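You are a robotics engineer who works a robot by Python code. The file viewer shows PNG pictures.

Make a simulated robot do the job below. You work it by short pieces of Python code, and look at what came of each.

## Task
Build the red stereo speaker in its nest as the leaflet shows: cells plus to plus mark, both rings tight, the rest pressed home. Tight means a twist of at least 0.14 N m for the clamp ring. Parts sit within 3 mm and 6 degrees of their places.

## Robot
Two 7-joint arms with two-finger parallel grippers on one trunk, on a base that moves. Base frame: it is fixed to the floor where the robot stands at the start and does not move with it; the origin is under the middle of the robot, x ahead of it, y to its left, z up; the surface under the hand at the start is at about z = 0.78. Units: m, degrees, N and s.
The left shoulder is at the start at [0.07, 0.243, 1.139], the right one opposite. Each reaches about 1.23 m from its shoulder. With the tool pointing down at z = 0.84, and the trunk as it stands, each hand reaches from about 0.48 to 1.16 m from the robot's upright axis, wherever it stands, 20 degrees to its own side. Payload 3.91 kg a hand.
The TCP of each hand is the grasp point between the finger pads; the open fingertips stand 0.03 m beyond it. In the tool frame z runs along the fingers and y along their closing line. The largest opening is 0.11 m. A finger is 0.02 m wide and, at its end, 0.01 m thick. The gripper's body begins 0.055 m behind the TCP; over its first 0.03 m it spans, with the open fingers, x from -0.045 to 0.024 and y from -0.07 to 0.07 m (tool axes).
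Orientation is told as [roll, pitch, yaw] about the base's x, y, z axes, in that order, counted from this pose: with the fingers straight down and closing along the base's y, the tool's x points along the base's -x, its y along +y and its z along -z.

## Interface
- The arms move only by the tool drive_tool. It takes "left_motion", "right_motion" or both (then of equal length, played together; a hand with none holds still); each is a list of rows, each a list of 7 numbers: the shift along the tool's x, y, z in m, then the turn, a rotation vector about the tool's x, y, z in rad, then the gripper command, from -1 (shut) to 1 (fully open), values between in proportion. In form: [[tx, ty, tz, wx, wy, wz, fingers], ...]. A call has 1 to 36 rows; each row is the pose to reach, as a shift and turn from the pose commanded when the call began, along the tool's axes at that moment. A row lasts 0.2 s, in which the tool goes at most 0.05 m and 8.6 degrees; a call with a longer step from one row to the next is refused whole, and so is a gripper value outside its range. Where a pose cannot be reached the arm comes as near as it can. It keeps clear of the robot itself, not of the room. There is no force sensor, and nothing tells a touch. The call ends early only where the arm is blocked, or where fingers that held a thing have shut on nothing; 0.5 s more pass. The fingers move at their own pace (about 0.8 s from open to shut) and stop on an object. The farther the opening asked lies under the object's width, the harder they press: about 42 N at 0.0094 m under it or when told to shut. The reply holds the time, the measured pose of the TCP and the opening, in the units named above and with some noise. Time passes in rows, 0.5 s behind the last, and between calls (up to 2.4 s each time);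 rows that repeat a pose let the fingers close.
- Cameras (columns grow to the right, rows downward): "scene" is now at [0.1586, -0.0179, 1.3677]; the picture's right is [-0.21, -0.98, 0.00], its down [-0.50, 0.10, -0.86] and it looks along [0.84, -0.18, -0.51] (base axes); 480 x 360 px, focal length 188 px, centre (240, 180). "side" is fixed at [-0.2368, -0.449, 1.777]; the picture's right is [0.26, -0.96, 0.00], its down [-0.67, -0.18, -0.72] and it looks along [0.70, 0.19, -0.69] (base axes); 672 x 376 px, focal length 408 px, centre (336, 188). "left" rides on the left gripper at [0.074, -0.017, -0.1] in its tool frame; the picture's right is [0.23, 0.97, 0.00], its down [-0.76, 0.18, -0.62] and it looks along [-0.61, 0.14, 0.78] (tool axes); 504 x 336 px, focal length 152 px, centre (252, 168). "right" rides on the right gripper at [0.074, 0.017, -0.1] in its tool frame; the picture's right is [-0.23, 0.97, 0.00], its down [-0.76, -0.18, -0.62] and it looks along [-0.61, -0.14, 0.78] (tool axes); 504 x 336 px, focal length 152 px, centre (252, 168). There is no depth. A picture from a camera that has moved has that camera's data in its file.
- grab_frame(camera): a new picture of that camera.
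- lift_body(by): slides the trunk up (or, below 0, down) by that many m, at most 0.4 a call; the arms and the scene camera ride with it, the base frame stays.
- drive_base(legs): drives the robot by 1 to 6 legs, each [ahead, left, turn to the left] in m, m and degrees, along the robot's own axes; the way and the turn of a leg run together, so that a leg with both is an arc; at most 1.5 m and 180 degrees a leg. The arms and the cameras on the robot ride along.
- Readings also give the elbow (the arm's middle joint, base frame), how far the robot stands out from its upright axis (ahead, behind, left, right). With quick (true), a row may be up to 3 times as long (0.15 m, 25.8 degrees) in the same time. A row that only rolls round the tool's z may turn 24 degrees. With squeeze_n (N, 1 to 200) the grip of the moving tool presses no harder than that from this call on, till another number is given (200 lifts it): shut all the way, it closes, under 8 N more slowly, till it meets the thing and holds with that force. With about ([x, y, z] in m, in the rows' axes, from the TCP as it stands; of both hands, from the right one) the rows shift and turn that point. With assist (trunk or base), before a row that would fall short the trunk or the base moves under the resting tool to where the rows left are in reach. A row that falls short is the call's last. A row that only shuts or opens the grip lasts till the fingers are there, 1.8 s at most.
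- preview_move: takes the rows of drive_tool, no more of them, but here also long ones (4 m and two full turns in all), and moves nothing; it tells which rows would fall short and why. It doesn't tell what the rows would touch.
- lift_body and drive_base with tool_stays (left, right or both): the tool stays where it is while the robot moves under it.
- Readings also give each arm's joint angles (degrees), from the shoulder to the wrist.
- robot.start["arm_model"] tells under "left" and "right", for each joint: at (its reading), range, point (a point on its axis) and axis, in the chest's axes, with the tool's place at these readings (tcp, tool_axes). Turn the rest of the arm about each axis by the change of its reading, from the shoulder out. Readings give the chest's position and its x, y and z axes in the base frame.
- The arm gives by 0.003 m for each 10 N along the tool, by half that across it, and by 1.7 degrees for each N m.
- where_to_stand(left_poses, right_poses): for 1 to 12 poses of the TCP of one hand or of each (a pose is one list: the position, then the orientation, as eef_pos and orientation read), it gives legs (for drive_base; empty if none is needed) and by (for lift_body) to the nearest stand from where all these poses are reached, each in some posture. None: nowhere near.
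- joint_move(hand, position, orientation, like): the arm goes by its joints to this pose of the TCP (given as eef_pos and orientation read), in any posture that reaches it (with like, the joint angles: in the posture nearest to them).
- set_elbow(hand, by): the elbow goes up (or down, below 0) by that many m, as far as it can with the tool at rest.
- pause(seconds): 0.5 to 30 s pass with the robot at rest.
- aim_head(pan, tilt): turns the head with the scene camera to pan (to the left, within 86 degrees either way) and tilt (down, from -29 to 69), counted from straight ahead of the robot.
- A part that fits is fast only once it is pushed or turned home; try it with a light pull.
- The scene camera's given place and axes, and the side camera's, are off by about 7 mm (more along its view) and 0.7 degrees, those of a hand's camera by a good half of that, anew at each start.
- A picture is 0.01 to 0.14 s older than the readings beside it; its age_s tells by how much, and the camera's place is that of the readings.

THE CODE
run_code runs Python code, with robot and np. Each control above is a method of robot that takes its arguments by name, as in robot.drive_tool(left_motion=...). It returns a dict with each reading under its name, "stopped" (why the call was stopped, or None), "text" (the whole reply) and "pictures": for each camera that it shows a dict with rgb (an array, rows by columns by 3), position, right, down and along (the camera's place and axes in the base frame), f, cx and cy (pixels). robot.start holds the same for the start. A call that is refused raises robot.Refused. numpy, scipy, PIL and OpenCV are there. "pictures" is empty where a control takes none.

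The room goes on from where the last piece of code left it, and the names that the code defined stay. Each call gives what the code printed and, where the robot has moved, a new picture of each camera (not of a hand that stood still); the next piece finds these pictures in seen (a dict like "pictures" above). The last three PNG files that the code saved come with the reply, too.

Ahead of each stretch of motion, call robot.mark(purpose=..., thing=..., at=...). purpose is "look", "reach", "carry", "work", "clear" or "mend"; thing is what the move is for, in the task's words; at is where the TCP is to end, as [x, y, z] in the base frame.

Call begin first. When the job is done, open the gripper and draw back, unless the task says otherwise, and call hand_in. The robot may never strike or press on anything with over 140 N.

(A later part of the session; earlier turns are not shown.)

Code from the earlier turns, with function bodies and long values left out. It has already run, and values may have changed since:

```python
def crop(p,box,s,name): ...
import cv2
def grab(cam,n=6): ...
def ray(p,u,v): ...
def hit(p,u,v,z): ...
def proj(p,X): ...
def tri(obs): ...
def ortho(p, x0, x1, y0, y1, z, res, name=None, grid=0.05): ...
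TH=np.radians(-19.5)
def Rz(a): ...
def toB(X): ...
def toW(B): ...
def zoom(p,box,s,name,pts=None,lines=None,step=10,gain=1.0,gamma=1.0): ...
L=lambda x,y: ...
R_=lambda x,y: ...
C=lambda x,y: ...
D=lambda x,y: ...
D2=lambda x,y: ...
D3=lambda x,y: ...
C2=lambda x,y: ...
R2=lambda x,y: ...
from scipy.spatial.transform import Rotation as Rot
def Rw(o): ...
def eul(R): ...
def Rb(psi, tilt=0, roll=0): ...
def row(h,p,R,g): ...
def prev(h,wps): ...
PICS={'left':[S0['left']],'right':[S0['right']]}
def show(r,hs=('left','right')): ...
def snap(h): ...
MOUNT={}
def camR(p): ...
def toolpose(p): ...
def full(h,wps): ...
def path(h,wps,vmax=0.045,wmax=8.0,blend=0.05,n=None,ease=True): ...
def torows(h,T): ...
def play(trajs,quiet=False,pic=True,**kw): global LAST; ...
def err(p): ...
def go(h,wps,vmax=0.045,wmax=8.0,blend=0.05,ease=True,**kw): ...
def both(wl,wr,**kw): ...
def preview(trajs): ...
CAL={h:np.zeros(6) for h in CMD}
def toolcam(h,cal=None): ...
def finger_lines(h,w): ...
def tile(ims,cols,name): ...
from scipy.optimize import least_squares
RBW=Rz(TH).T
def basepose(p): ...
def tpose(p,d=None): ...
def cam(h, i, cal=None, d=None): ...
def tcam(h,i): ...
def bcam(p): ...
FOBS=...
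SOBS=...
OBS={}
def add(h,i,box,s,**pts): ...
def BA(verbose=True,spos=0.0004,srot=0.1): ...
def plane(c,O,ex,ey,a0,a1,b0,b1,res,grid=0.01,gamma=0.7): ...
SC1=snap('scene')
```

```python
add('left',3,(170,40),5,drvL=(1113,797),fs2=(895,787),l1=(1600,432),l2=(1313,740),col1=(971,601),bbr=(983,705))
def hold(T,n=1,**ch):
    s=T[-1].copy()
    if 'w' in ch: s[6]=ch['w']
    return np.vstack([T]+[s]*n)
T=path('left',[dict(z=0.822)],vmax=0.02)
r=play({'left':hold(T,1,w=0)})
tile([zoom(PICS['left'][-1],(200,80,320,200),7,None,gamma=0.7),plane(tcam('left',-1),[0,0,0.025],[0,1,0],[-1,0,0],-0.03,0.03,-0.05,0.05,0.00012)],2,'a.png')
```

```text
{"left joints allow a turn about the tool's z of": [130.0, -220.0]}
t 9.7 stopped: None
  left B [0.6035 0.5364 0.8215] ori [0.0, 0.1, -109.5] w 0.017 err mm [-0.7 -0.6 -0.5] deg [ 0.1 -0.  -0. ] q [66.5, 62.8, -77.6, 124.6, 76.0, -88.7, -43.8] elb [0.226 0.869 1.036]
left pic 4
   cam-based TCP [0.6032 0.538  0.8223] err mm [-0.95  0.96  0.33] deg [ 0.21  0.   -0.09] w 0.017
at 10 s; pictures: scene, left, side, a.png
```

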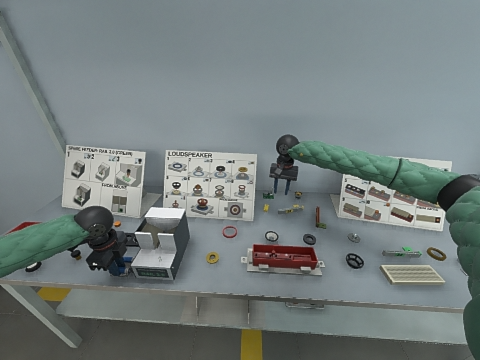

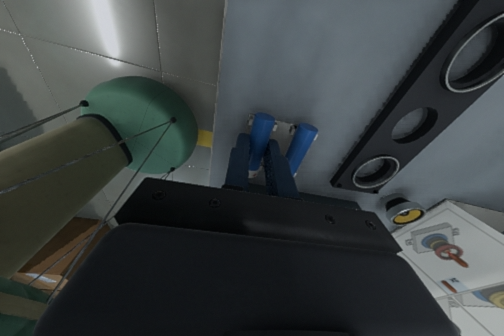

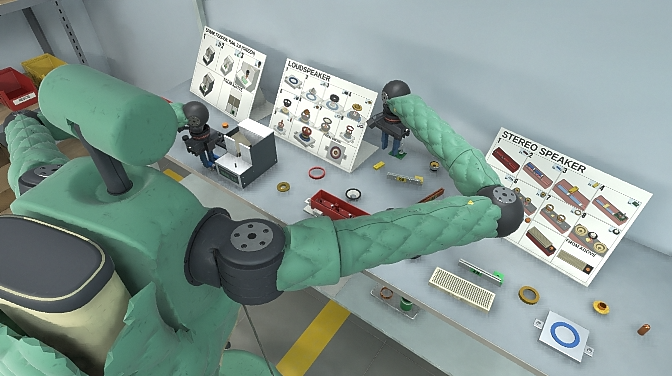

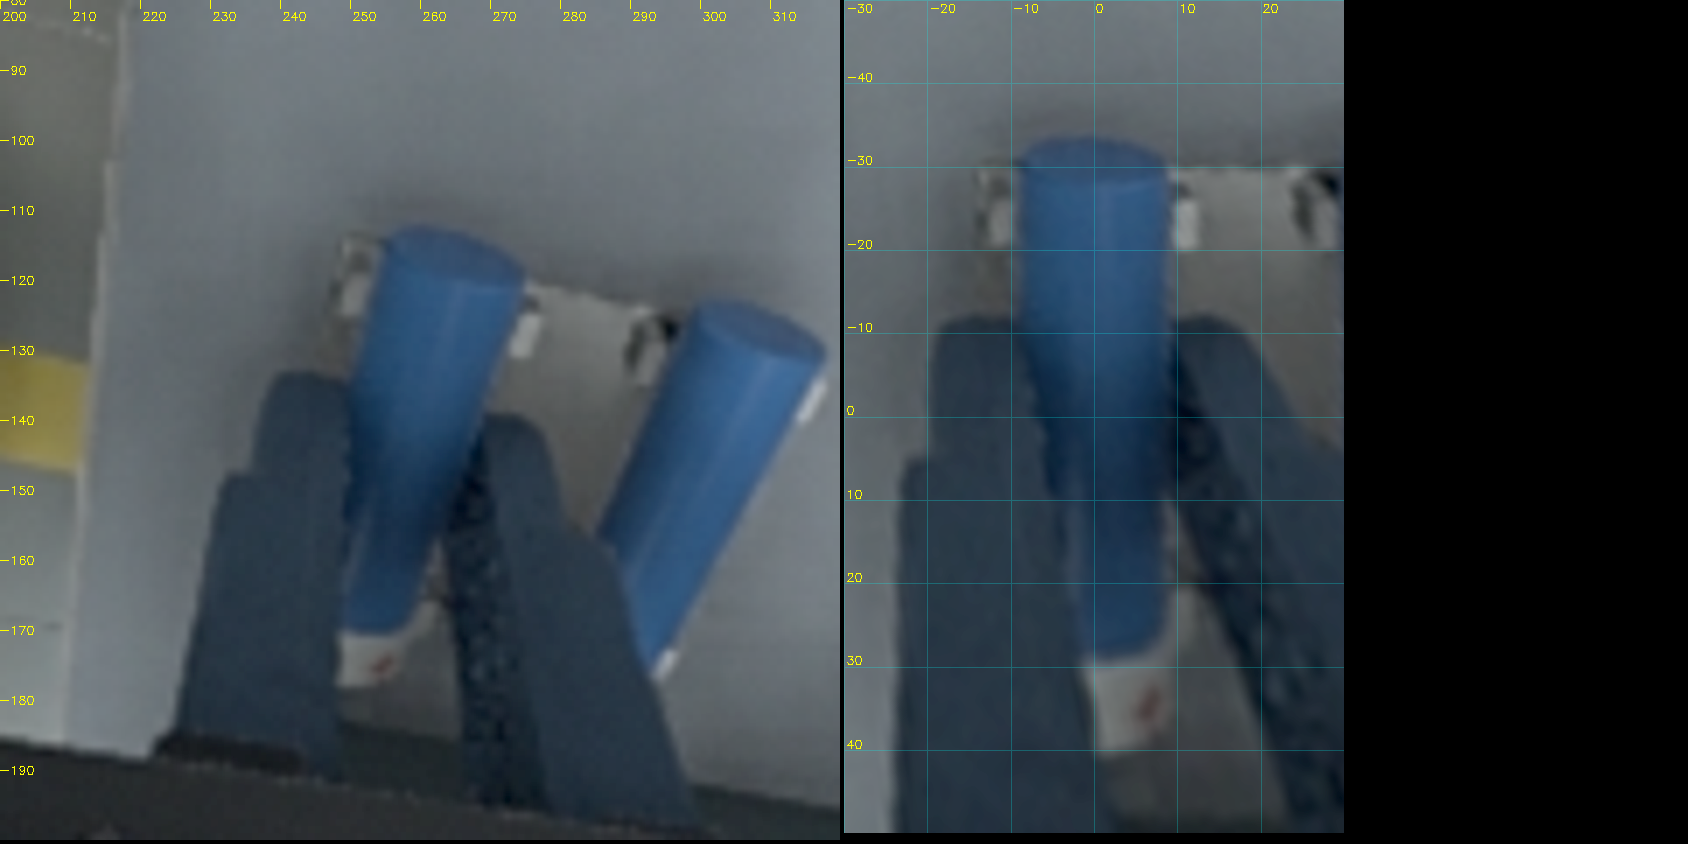

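```python
robot.mark(purpose='carry',thing='cell',at=list(toW([0.669,-0.012,0.825])))
T={'left':path('left',[dict(z=0.96),dict(v=0.33),dict(u=0.635,v=0.05,z=0.905,psi=-91)])}
r=play(T)
zoom(PICS['left'][-1],(200,20,400,200),7,'a.png',gamma=0.7)
tile([ortho(cam('left',-1),0.6,0.74,-0.16,0.14,z,0.0002,None,0.01) for z in (0.789,0.830)],1,'b.png')
```

```text
{"left joints allow a turn about the tool's z of": [170.0, -180.0]}
t 13.5 stopped: None
  left B [0.6342 0.0504 0.9037] ori [-0.1, -0.1, -110.5] w 0.017 err mm [-0.8  0.4 -1.3] deg [-0.1  0.1 -0. ] q [79.3, 10.4, -84.9, 115.8, 81.3, -97.2, -1.1] elb [0.585 0.548 1.042]
left pic 5
   cam-based TCP [0.6342 0.0507 0.9052] err mm [-0.79  0.67  0.19] deg [ 0.01  0.02 -0.02] w 0.017
at 14 s; pictures: scene, left, side, a.png, b.png
```

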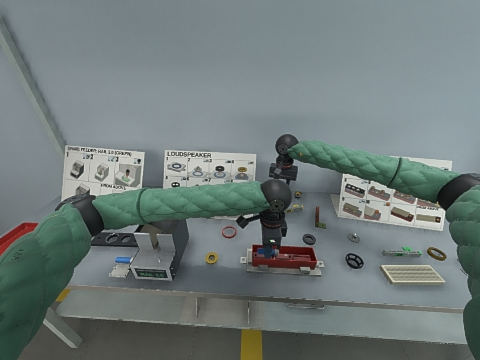

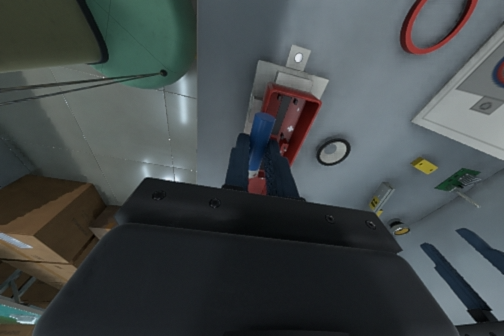

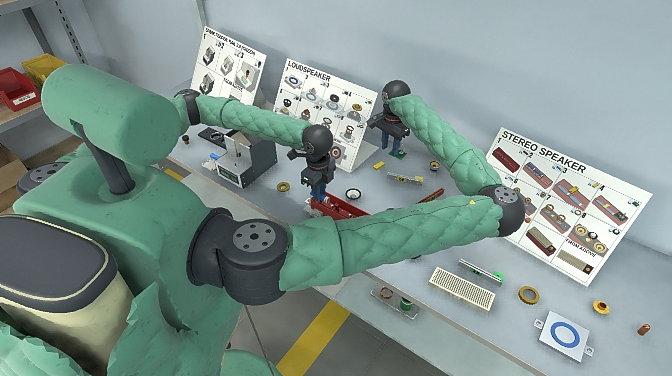

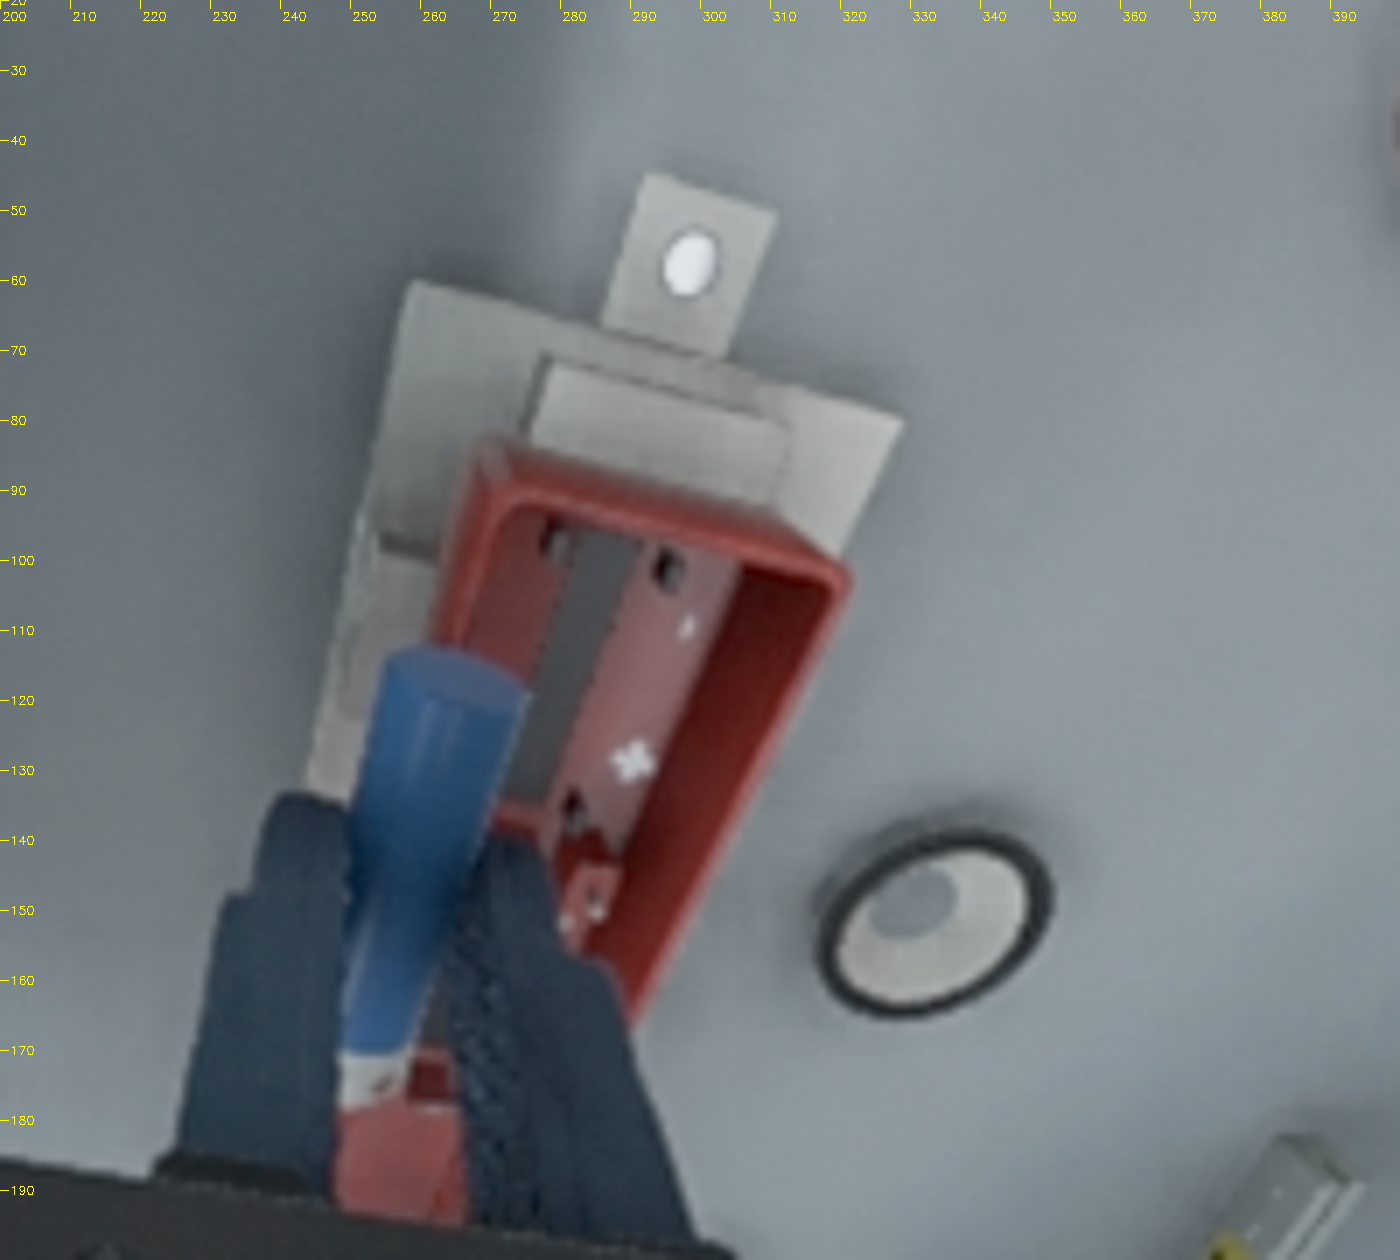

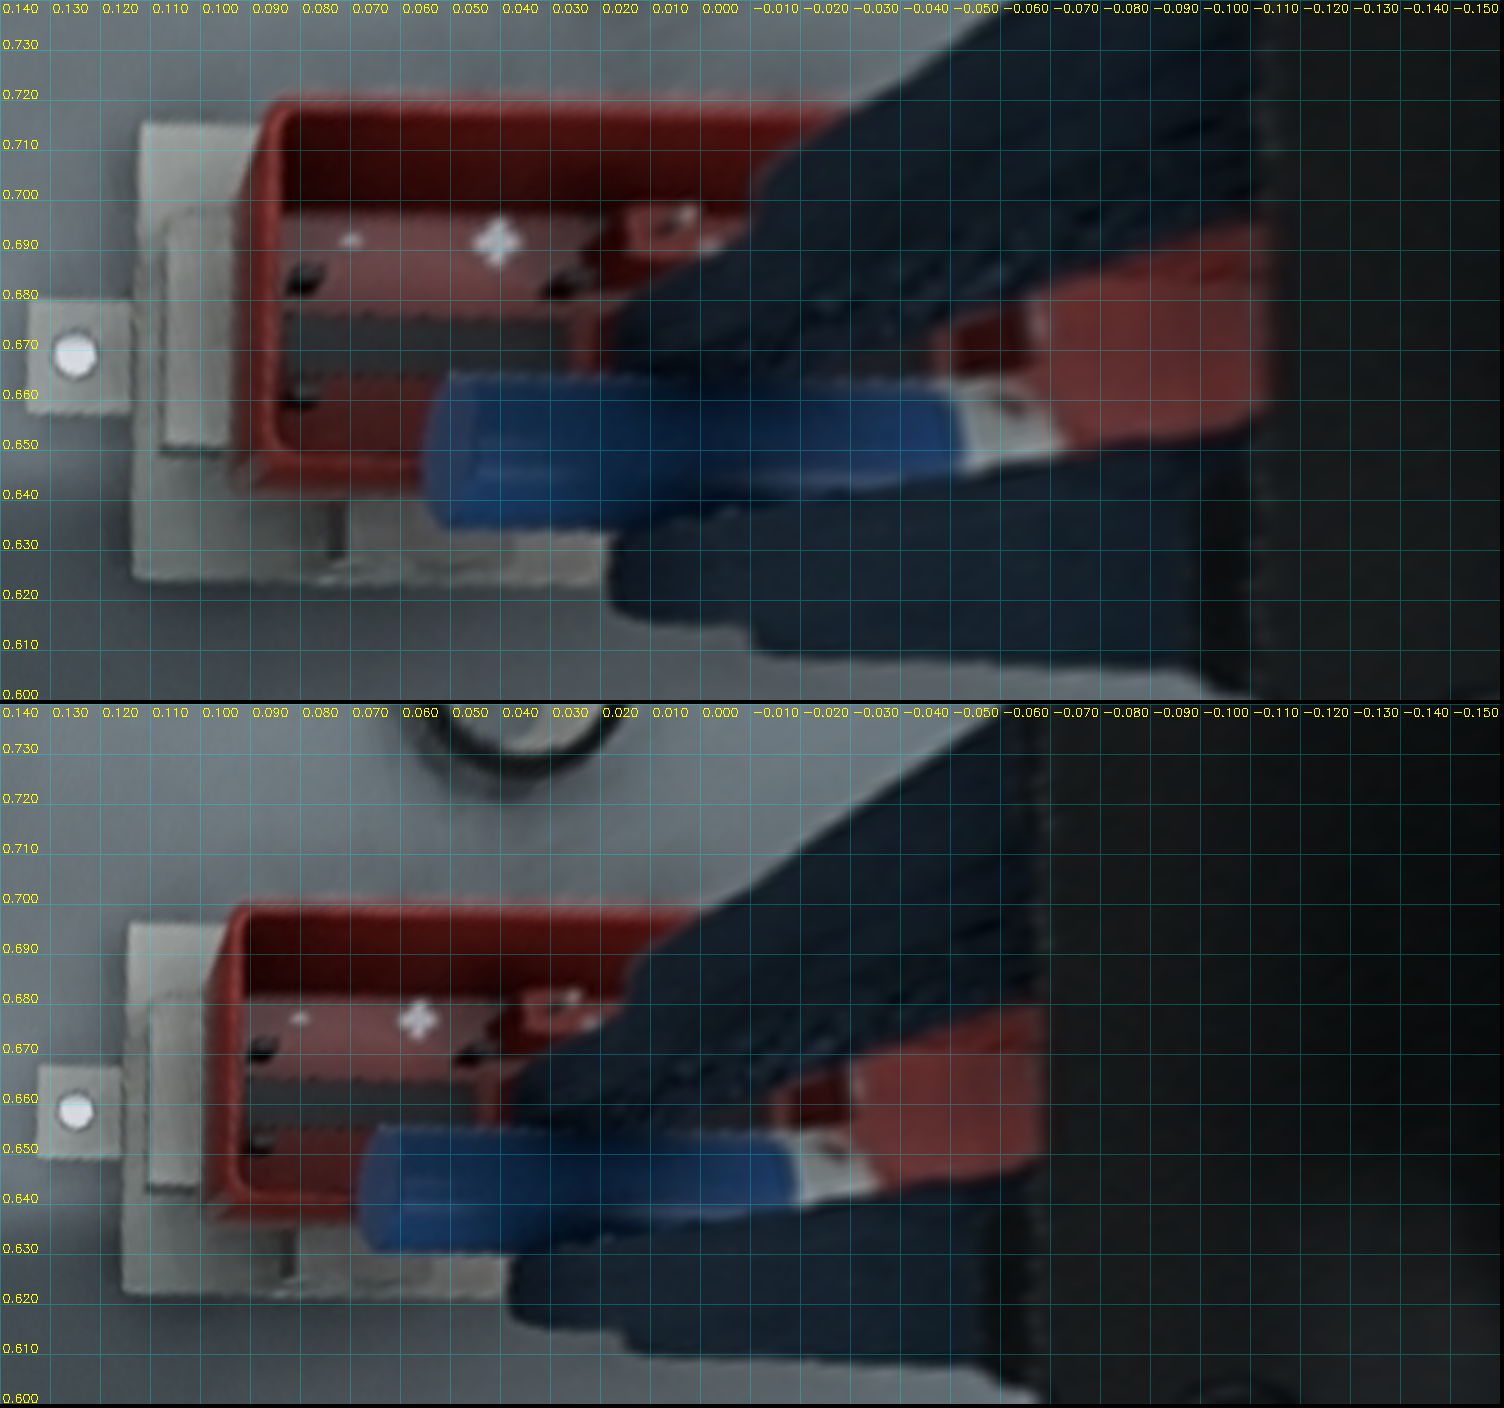

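```python
r=go('left',[dict(u=0.6702,v=-0.011,z=0.873)],vmax=0.035)
zoom(PICS['left'][-1],(200,0,360,190),7,'a.png',gamma=0.7)
tile([ortho(cam('left',-1),0.6,0.74,-0.16,0.14,z,0.0002,None,0.01) for z in (0.790,0.830)],1,'b.png')
tile([zoom(PICS['left'][5],(370,80,504,240),6,None,gamma=0.8),zoom(PICS['left'][6],(350,40,504,230),6,None,gamma=0.8)],2,'c.png')
```

```text
{"left joints allow a turn about the tool's z of": [160.0, -180.0]}
t 15.0 stopped: None
  left B [ 0.6711 -0.0097  0.8719] ori [-0.2, 0.0, -110.5] w 0.017 err mm [ 0.9  1.3 -1.1] deg [0.  0.2 0. ] q [77.9, 3.7, -86.9, 106.8, 78.5, -95.5, -3.3] elb [0.605 0.485 1.027]
left pic 6
   cam-based TCP [ 0.6701 -0.0102  0.8708] err mm [-0.08  0.76 -2.22] deg [ 0.25 -0.01 -0.09] w 0.017
at 15 s; pictures: scene, left, side, a.png, b.png, c.png
```

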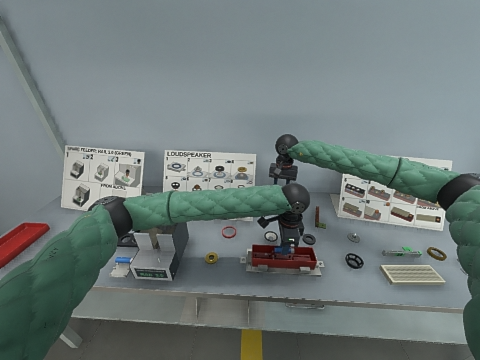

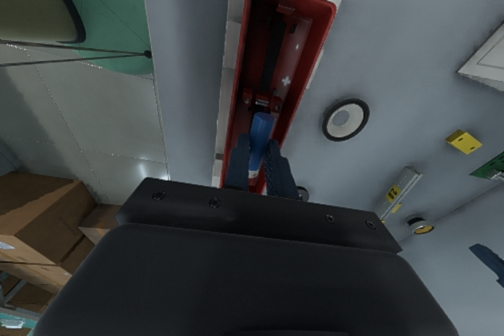

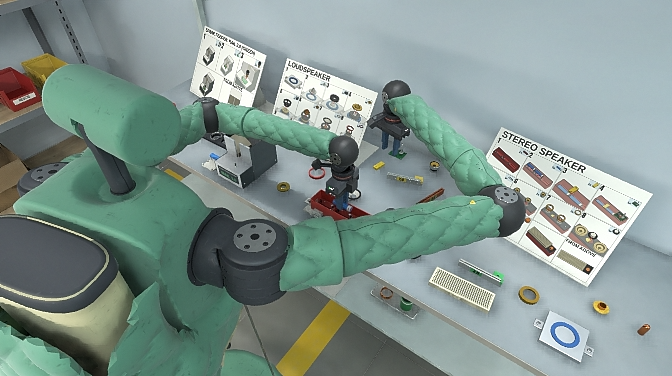

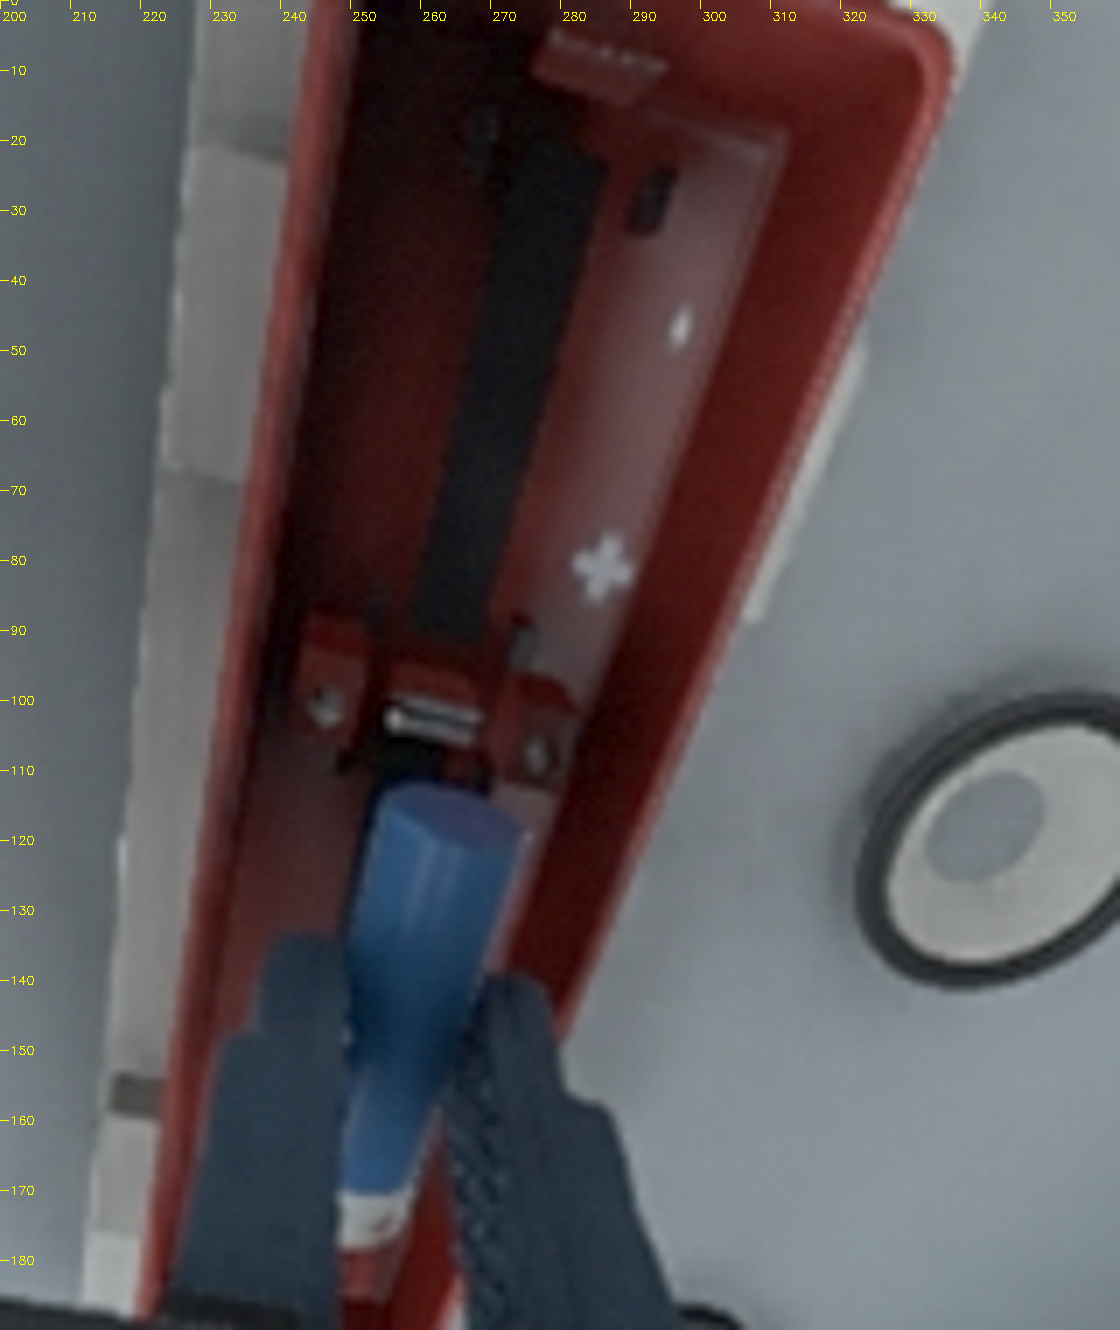

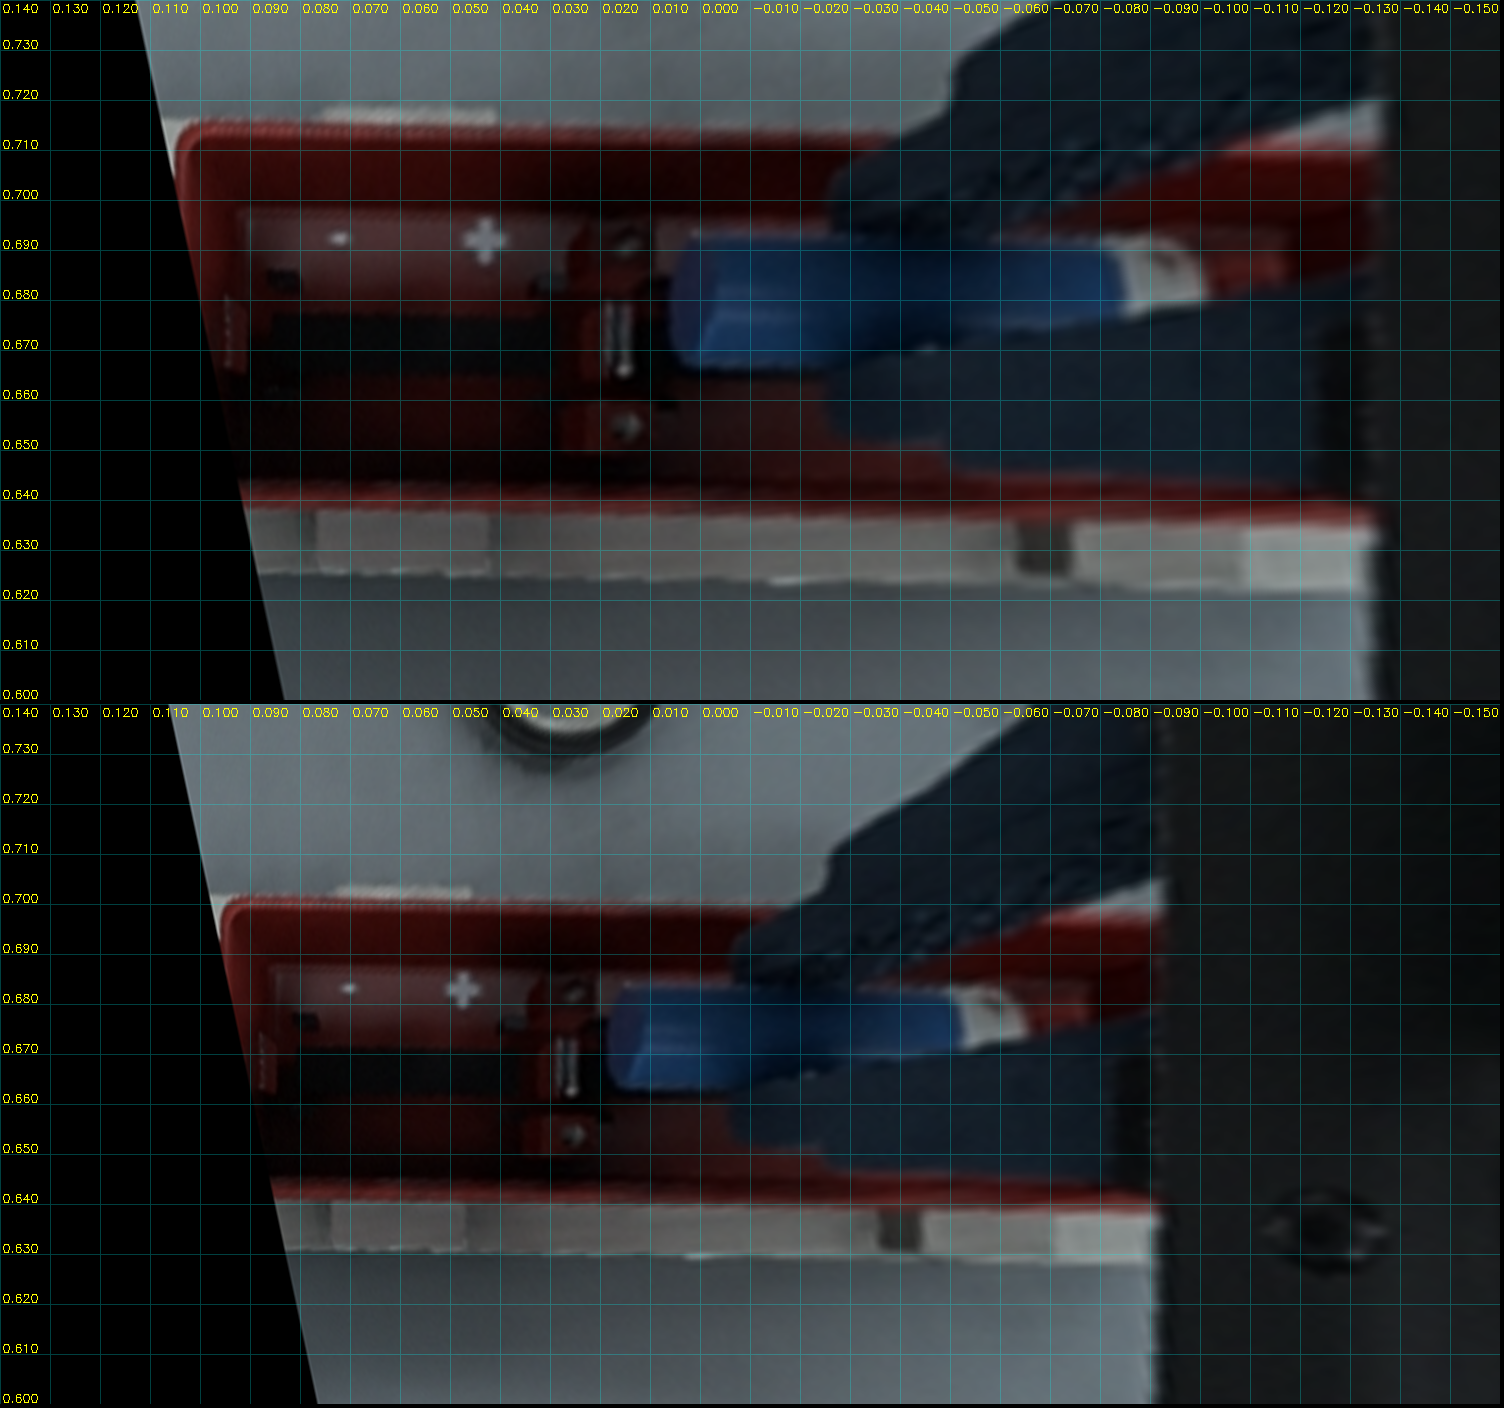

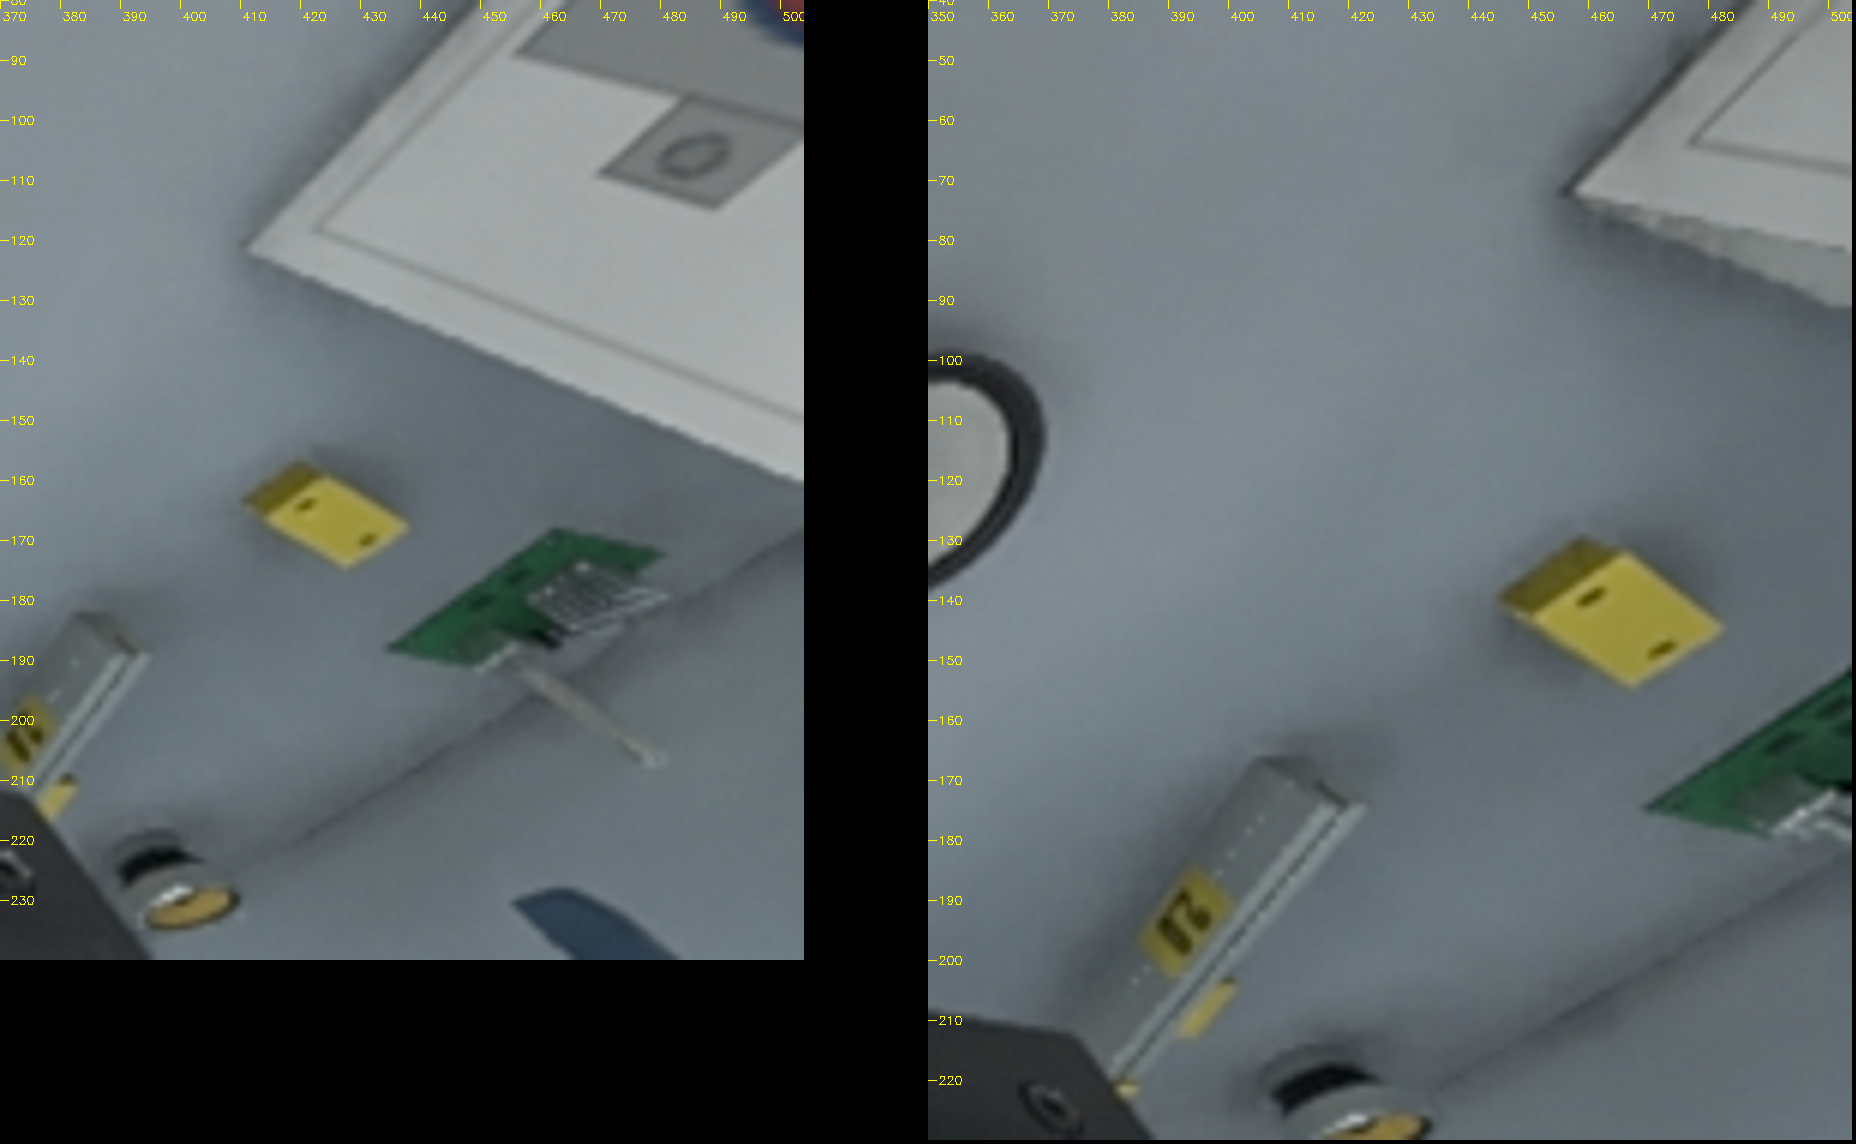

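```python
add('left',5,(200,20),7,plus1=(632,761),minus1=(687,627),nscrew=(689,264),nbl=(904,421),pinB=(596,907),plus_top=(430,1104))
del OBS['plus_top']
add('left',5,(370,80),6,cl1=(306,504),cl2=(368,540),l3=(246,248),l3i=(314,231),l3c=(695,155))
add('left',6,(200,0),7,plus1=(604,569),minus1=(681,328),pinB=(541,756),pinF=(326,711))
add('left',6,(350-928/6,40),6,cl1=(1591,597),cl2=(1661,650),l3=(1575,192),l3i=(1690,143))
add('right',2,(80,0),5,l3i=(1277,48),l3c=(1549,49))
add('right',0,(100,0),9,plus1=(1049,352),minus1=(1175,372),nscrew=(1411,301),nbl=(1341,527),pinB=(923,296),pinF=(911,85))
def BA(verbose=True,spos=0.0005,srot=0.09,only=None):
    names=[k for k in OBS if len(OBS[k])>1]; views=sorted({v for k in names for v in OBS[k]})
    X0=[tri([(cam(*v),*uv) for v,uv in OBS[k].items()])[0] for k in names]
    x0=np.r_[CAL['left'],CAL['right'],0.0095,0.0295,0,0.023,-0.064,0.025,0.046,np.zeros(12),np.zeros(6*len(views)),np.ravel(X0)]
    n0=31; nv=n0+6*len(views)
    def cmderr(p,d):
        x,R=tpose(p,d); return np.r_[x-toB(p['cmd'][0]),Rot.from_matrix(R@(RBW@p['cmd'][1]).T).as_rotvec()]
    E0={v:cmderr(PICS[v[0]][v[1]],np.zeros(6)) for v in views if v[1]>=2 and not PICS[v[0]][v[1]].get('contact')}
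    def res(x,rep=False):
        cal={'left':x[:6],'right':x[6:12]};fx,fz,fw,sx,sz,y1,y2=x[12:19];off={'left':x[19:25],'right':x[25:31]}
        r=[]
        tc={h:toolcam(h,cal[h]) for h in cal}
        for h in cal:
            r+=[cal[h][:3]/0.003,cal[h][3:]/np.radians(0.4),off[h]/0.003]
            e=proj(tc[h],[[sx,y,sz] for y in (-y2,-y1,y1,y2)])-SOBS[h]; r.append(e.ravel()/0.4)
        r.append([(fx-0.0097)/0.0005,(fz-0.0297)/0.0004,fw/0.0004])
        e=np.array([proj(tc[h],[fx*(1-2*b),s*(w/2+fw),fz])-[u,v] for h,w,s,b,u,v in FOBS]); r.append(e.ravel()/0.4)
        if rep: print('fingers rms',e.std().round(2))
        cs={}
        for j,v in enumerate(views):
            d=x[n0+6*j:n0+6+6*j]; cs[v]=cam(*v,cal[v[0]],d); r+=[d[:3]/spos,d[3:]/np.radians(srot)]
            if v in E0:
                e=E0[v]+d-off[v[0]]; r+=[e[:3]/0.0004,e[3:]/np.radians(0.08)]
                if rep: print(v,'pose-cmd',((E0[v]+d)[:3]*1000).round(2),np.degrees((E0[v]+d)[3:]).round(2))
        for j,k in enumerate(names):
            X=x[nv+3*j:nv+3*j+3]
            e=np.array([proj(cs[v],X)-uv for v,uv in OBS[k].items()]); r.append(e.ravel()/0.3)
            if rep and (only is None or k in only or abs(e).max()>0.7): print(f'{k:8s}',X,e.ravel().round(1))
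        return np.concatenate(r)
    s=least_squares(res,x0,loss='soft_l1',f_scale=2,x_scale=1e-3,max_nfev=25)
    x=s.x; sd=np.sqrt(np.diag(np.linalg.inv(s.jac.T@s.jac)))
    if verbose: res(x,True)
    CAL['left']=x[:6];CAL['right']=x[6:12]
    for j,v in enumerate(views): PICS[v[0]][v[1]]['d']=x[n0+6*j:n0+6+6*j]
    for a,h in ((0,'left'),(6,'right')): print(h,(x[a:a+3]*1000).round(2),np.degrees(x[a+3:a+6]).round(2),'sd',(sd[a:a+3]*1000).round(2),np.degrees(sd[a+3:a+6]).round(2),'off',(x[19+a:22+a]*1000).round(2),np.degrees(x[22+a:25+a]).round(2))
    print('geom',x[12:19],'cost',s.cost,len(s.fun)-len(x))
    return {k:x[nv+3*j:nv+3*j+3] for j,k in enumerate(names)}
PT=BA()
tile([ortho(cam(*v),0.645,0.70,-0.07,0.11,0.803,0.00012,None,0.01) for v in (('right',0),('left',5),('left',6))],1,'a.png')
```

```text
fingers rms 0.23
('left', 2) pose-cmd [-0.41  0.45 -1.19] [ 0.11  0.2  -0.01]
('left', 3) pose-cmd [-0.62 -0.29 -0.92] [ 0.13  0.14 -0.07]
('left', 5) pose-cmd [-0.41  0.59 -0.64] [ 0.06  0.05 -0.03]
('left', 6) pose-cmd [-0.15  0.14 -1.35] [ 0.08  0.13 -0.03]
('right', 2) pose-cmd [ 0.08  0.38 -0.42] [-0.1   0.03  0.09]
bh       [0.7366 0.6953 0.7914] [-0.1 -0.1 -0.1 -0.2  0.1 -0.  -0.1 -0.1]
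bbl      [0.766  0.7164 0.7915] [-0.4  0.2  0.   0.1 -0.1 -0.1  0.  -0.1]
knob     [0.8191 0.6764 0.7898] [-0.3 -0.1 -0.   0.  -0.1 -0.1  0.1  0.3]
drvL     [0.8197 0.4867 0.8019] [ 0.1  0.1 -0.   0.1  0.1  0.   0.2  0.2 -0.3  0. ]
fs1      [0.7597 0.4737 0.9065] [-0.2  0.   0.1 -0. ]
fs2      [0.7577 0.4754 0.7999] [ 0.1 -0.3 -0.2 -0.4  0.4  0.2  0.1 -0.3]
l1       [0.8626 0.6016 0.7813] [-0.3 -0.6 -0.2 -0.2 -0.3 -0.3  0.3  0.1]
ftr      [0.7672 0.3466 0.9273] [-0.  0. -0. -0.]
ftl      [0.7698 0.4738 0.9277] [ 0.   0.4  0.  -0.1 -0.1 -0.1]
flr      [0.7163 0.3473 0.9276] [ 0.  -0.1  0.   0.1]
fll      [0.7184 0.4758 0.9267] [ 0.5 -0.4 -0.4  0.2  0.   0.1]
col2     [0.7369 0.6416 0.7957] [ 0.1  0.3 -0.  -0.  -0.1  0. ]
bbr      [0.7658 0.5052 0.7951] [ 0.1  0.7  0.4 -0.1  0.5  0.2 -0.5  0.1]
redring  [0.7985 0.187  0.785 ] [-0.  0. -0. -0.]
col1     [0.7372 0.5361 0.7975] [ 0.4  0.1  0.2  0.1 -0.2  0.1]
l2       [0.8904 0.5069 0.7832] [ 0.2  0.3 -0.7 -0.2 -0.   0.1  0.2  0.2]
g1       [0.7123 0.6684 0.7915] [-0. -0. -0. -0.]
g2       [0.7621 0.6687 0.7917] [-0.1 -0.  -0.  -0. ]
cl1      [0.9483 0.0251 0.7876] [ 0.2 -0.1  0.1  0.1 -0.1  0.2 -0.  -0. ]
cl2      [0.9796 0.0174 0.7873] [ 0.2  0.  -0.1  0.1 -0.2  0.1  0.1 -0.1]
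l3       [0.8695 0.0877 0.7824] [ 0.1 -0.1 -0.3 -0.   0.4  0.  -0.1 -0.1]
l4       [ 0.917  -0.3125  0.7796] [ 0. -0. -0.  0.]
gh       [ 0.8566 -0.221   0.7822] [-0.  0.  0. -0.]
plus1    [0.6907 0.0422 0.7925] [ 0.2  0.1 -0.2 -0.   0.   0.1]
minus1   [0.691  0.0711 0.7928] [ 0.2 -0.  -0.1 -0.1 -0.2  0.1]
nscrew   [0.6715 0.1252 0.7802] [-0.   0.1  0.2  0. ]
nbl      [0.716  0.1121 0.7886] [ 0.1 -0.2 -0.4 -0.1]
pinB     [0.6843 0.0215 0.8201] [-0.3 -0.1  0.3  0.2  0.3 -0.2]
l3i      [0.8726 0.0961 0.79  ] [ 0.1 -0.2 -0.1  0.2  0.2 -0. ]
l3c      [0.8931 0.128  0.8225] [ 0. -0. -0. -0.]
pinF     [0.6533 0.0222 0.8238] [-0.  0.  0.  0.]
left [-0.96 -4.93 -1.46] [-0.24  0.02  0.05] sd [0.45 0.26 0.64] [0.07 0.1  0.07] off [-0.4   0.23 -1.02] [ 0.09  0.12 -0.03]
right [-0.34 -0.01  5.17] [ 0.4   0.05 -0.1 ] sd [0.46 0.25 0.64] [0.08 0.12 0.09] off [ 0.08  0.37 -0.42] [-0.09  0.03  0.08]
geom [ 0.0096  0.0297  0.0005  0.023  -0.0635  0.0251  0.0458] cost 54.18765029811748 163
at 15 s; pictures: a.png
```

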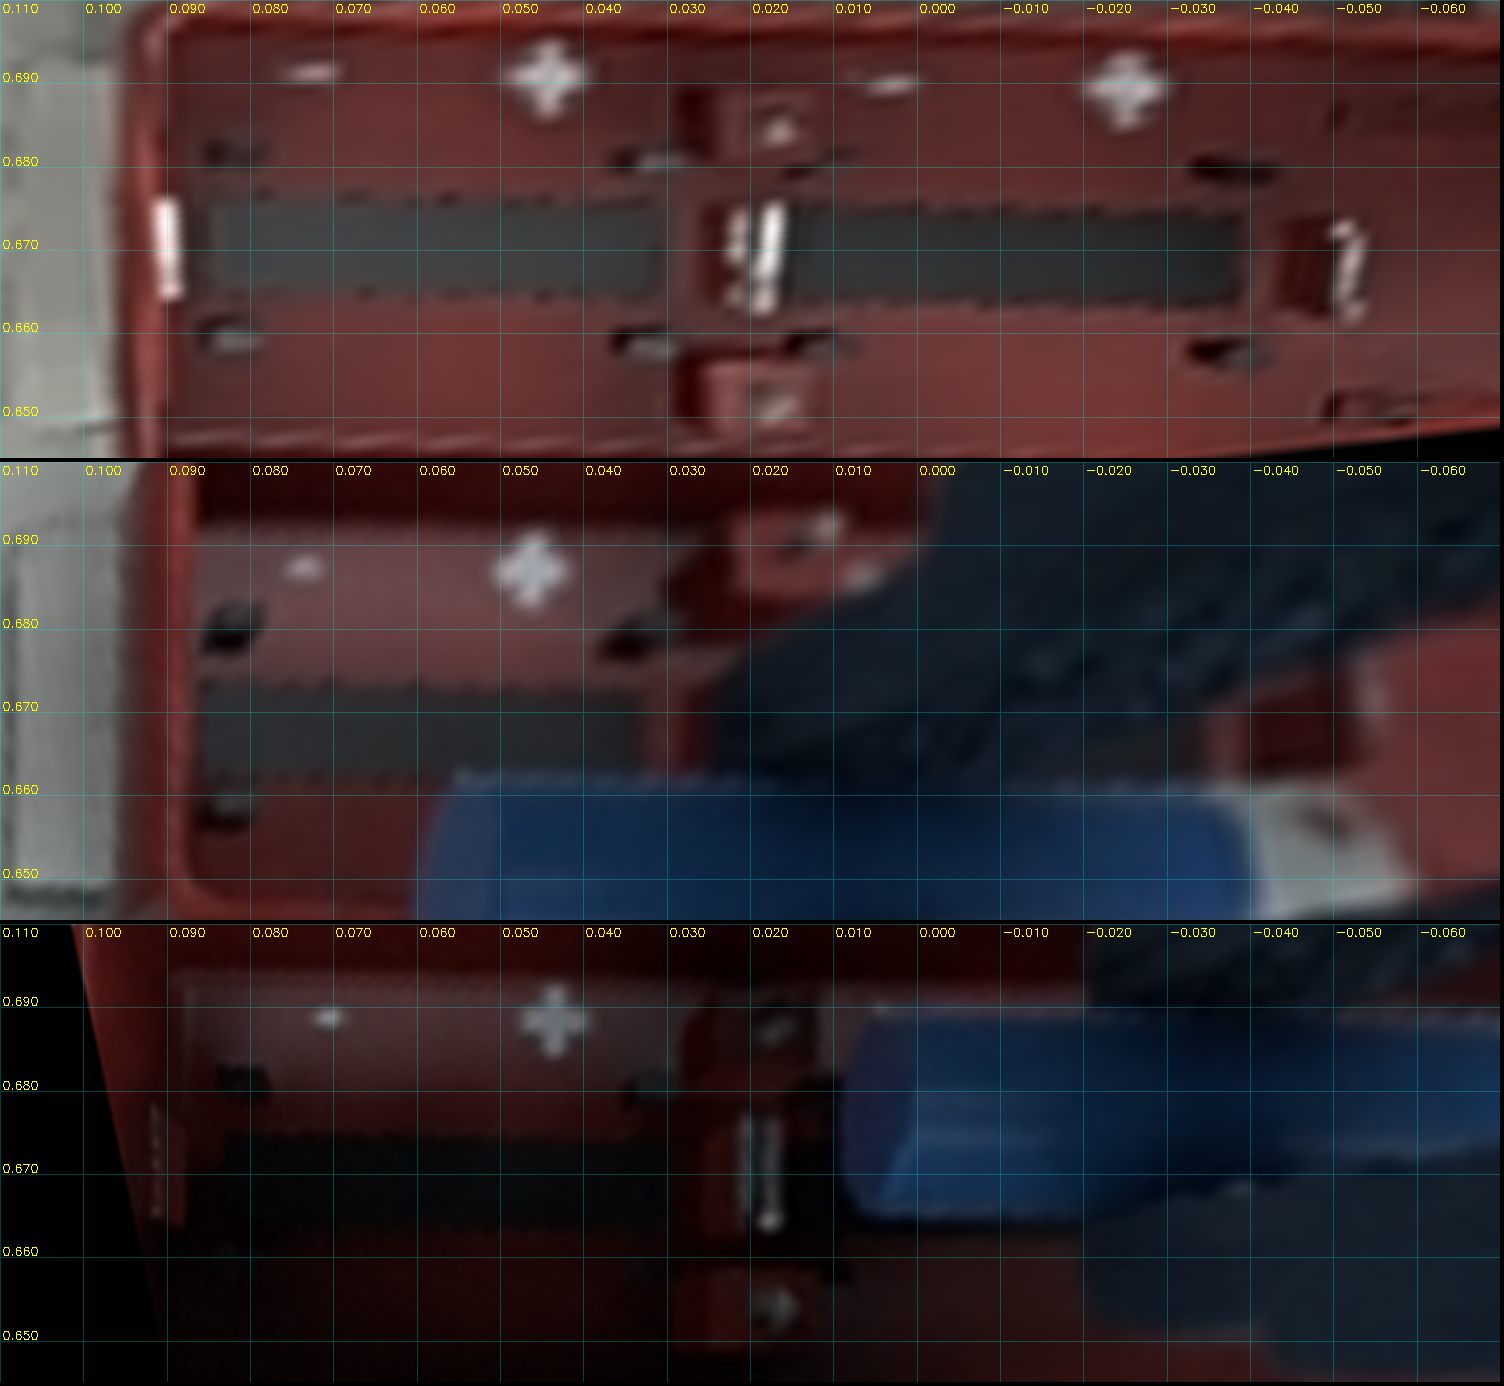

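```python
def gam(im,g=0.6): return (255*(im/255.)**g).astype(np.uint8)
def orth(v,u0,u1,v0,v1,z,res,g=0.65,grid=0.01):
    c=dict(cam(*v)); c['rgb']=gam(c['rgb'],g); return ortho(c,u0,u1,v0,v1,z,res,None,grid)
tile([orth(v,0.64,0.70,-0.07,0.11,0.7927,0.00012) for v in (('right',0),('left',5),('left',6))],1,'a.png')
tile([orth(v,0.64,0.70,-0.07,0.11,0.809,0.00012) for v in (('right',0),('left',5),('left',6))],1,'b.png')
def circ(c,r,ex=(1,0,0),ey=(0,1,0),n=48,a0=0,a1=360):
    a=np.radians(np.linspace(a0,a1,n))[:,None]; return np.array(c)+r*(np.cos(a)*np.array(ex)+np.sin(a)*np.array(ey))
c=toolcam('left')
ls=[proj(c,circ([x,0,0.025],0.0092,(0,1,0),(0,0,1))) for x in (0.0305,-0.0245,-0.0345)]
zoom(PICS['left'][5],(230,100,290,190),14,'c.png',lines=ls,gamma=0.7);
```

```text
at 15 s; pictures: a.png, b.png, c.png
```

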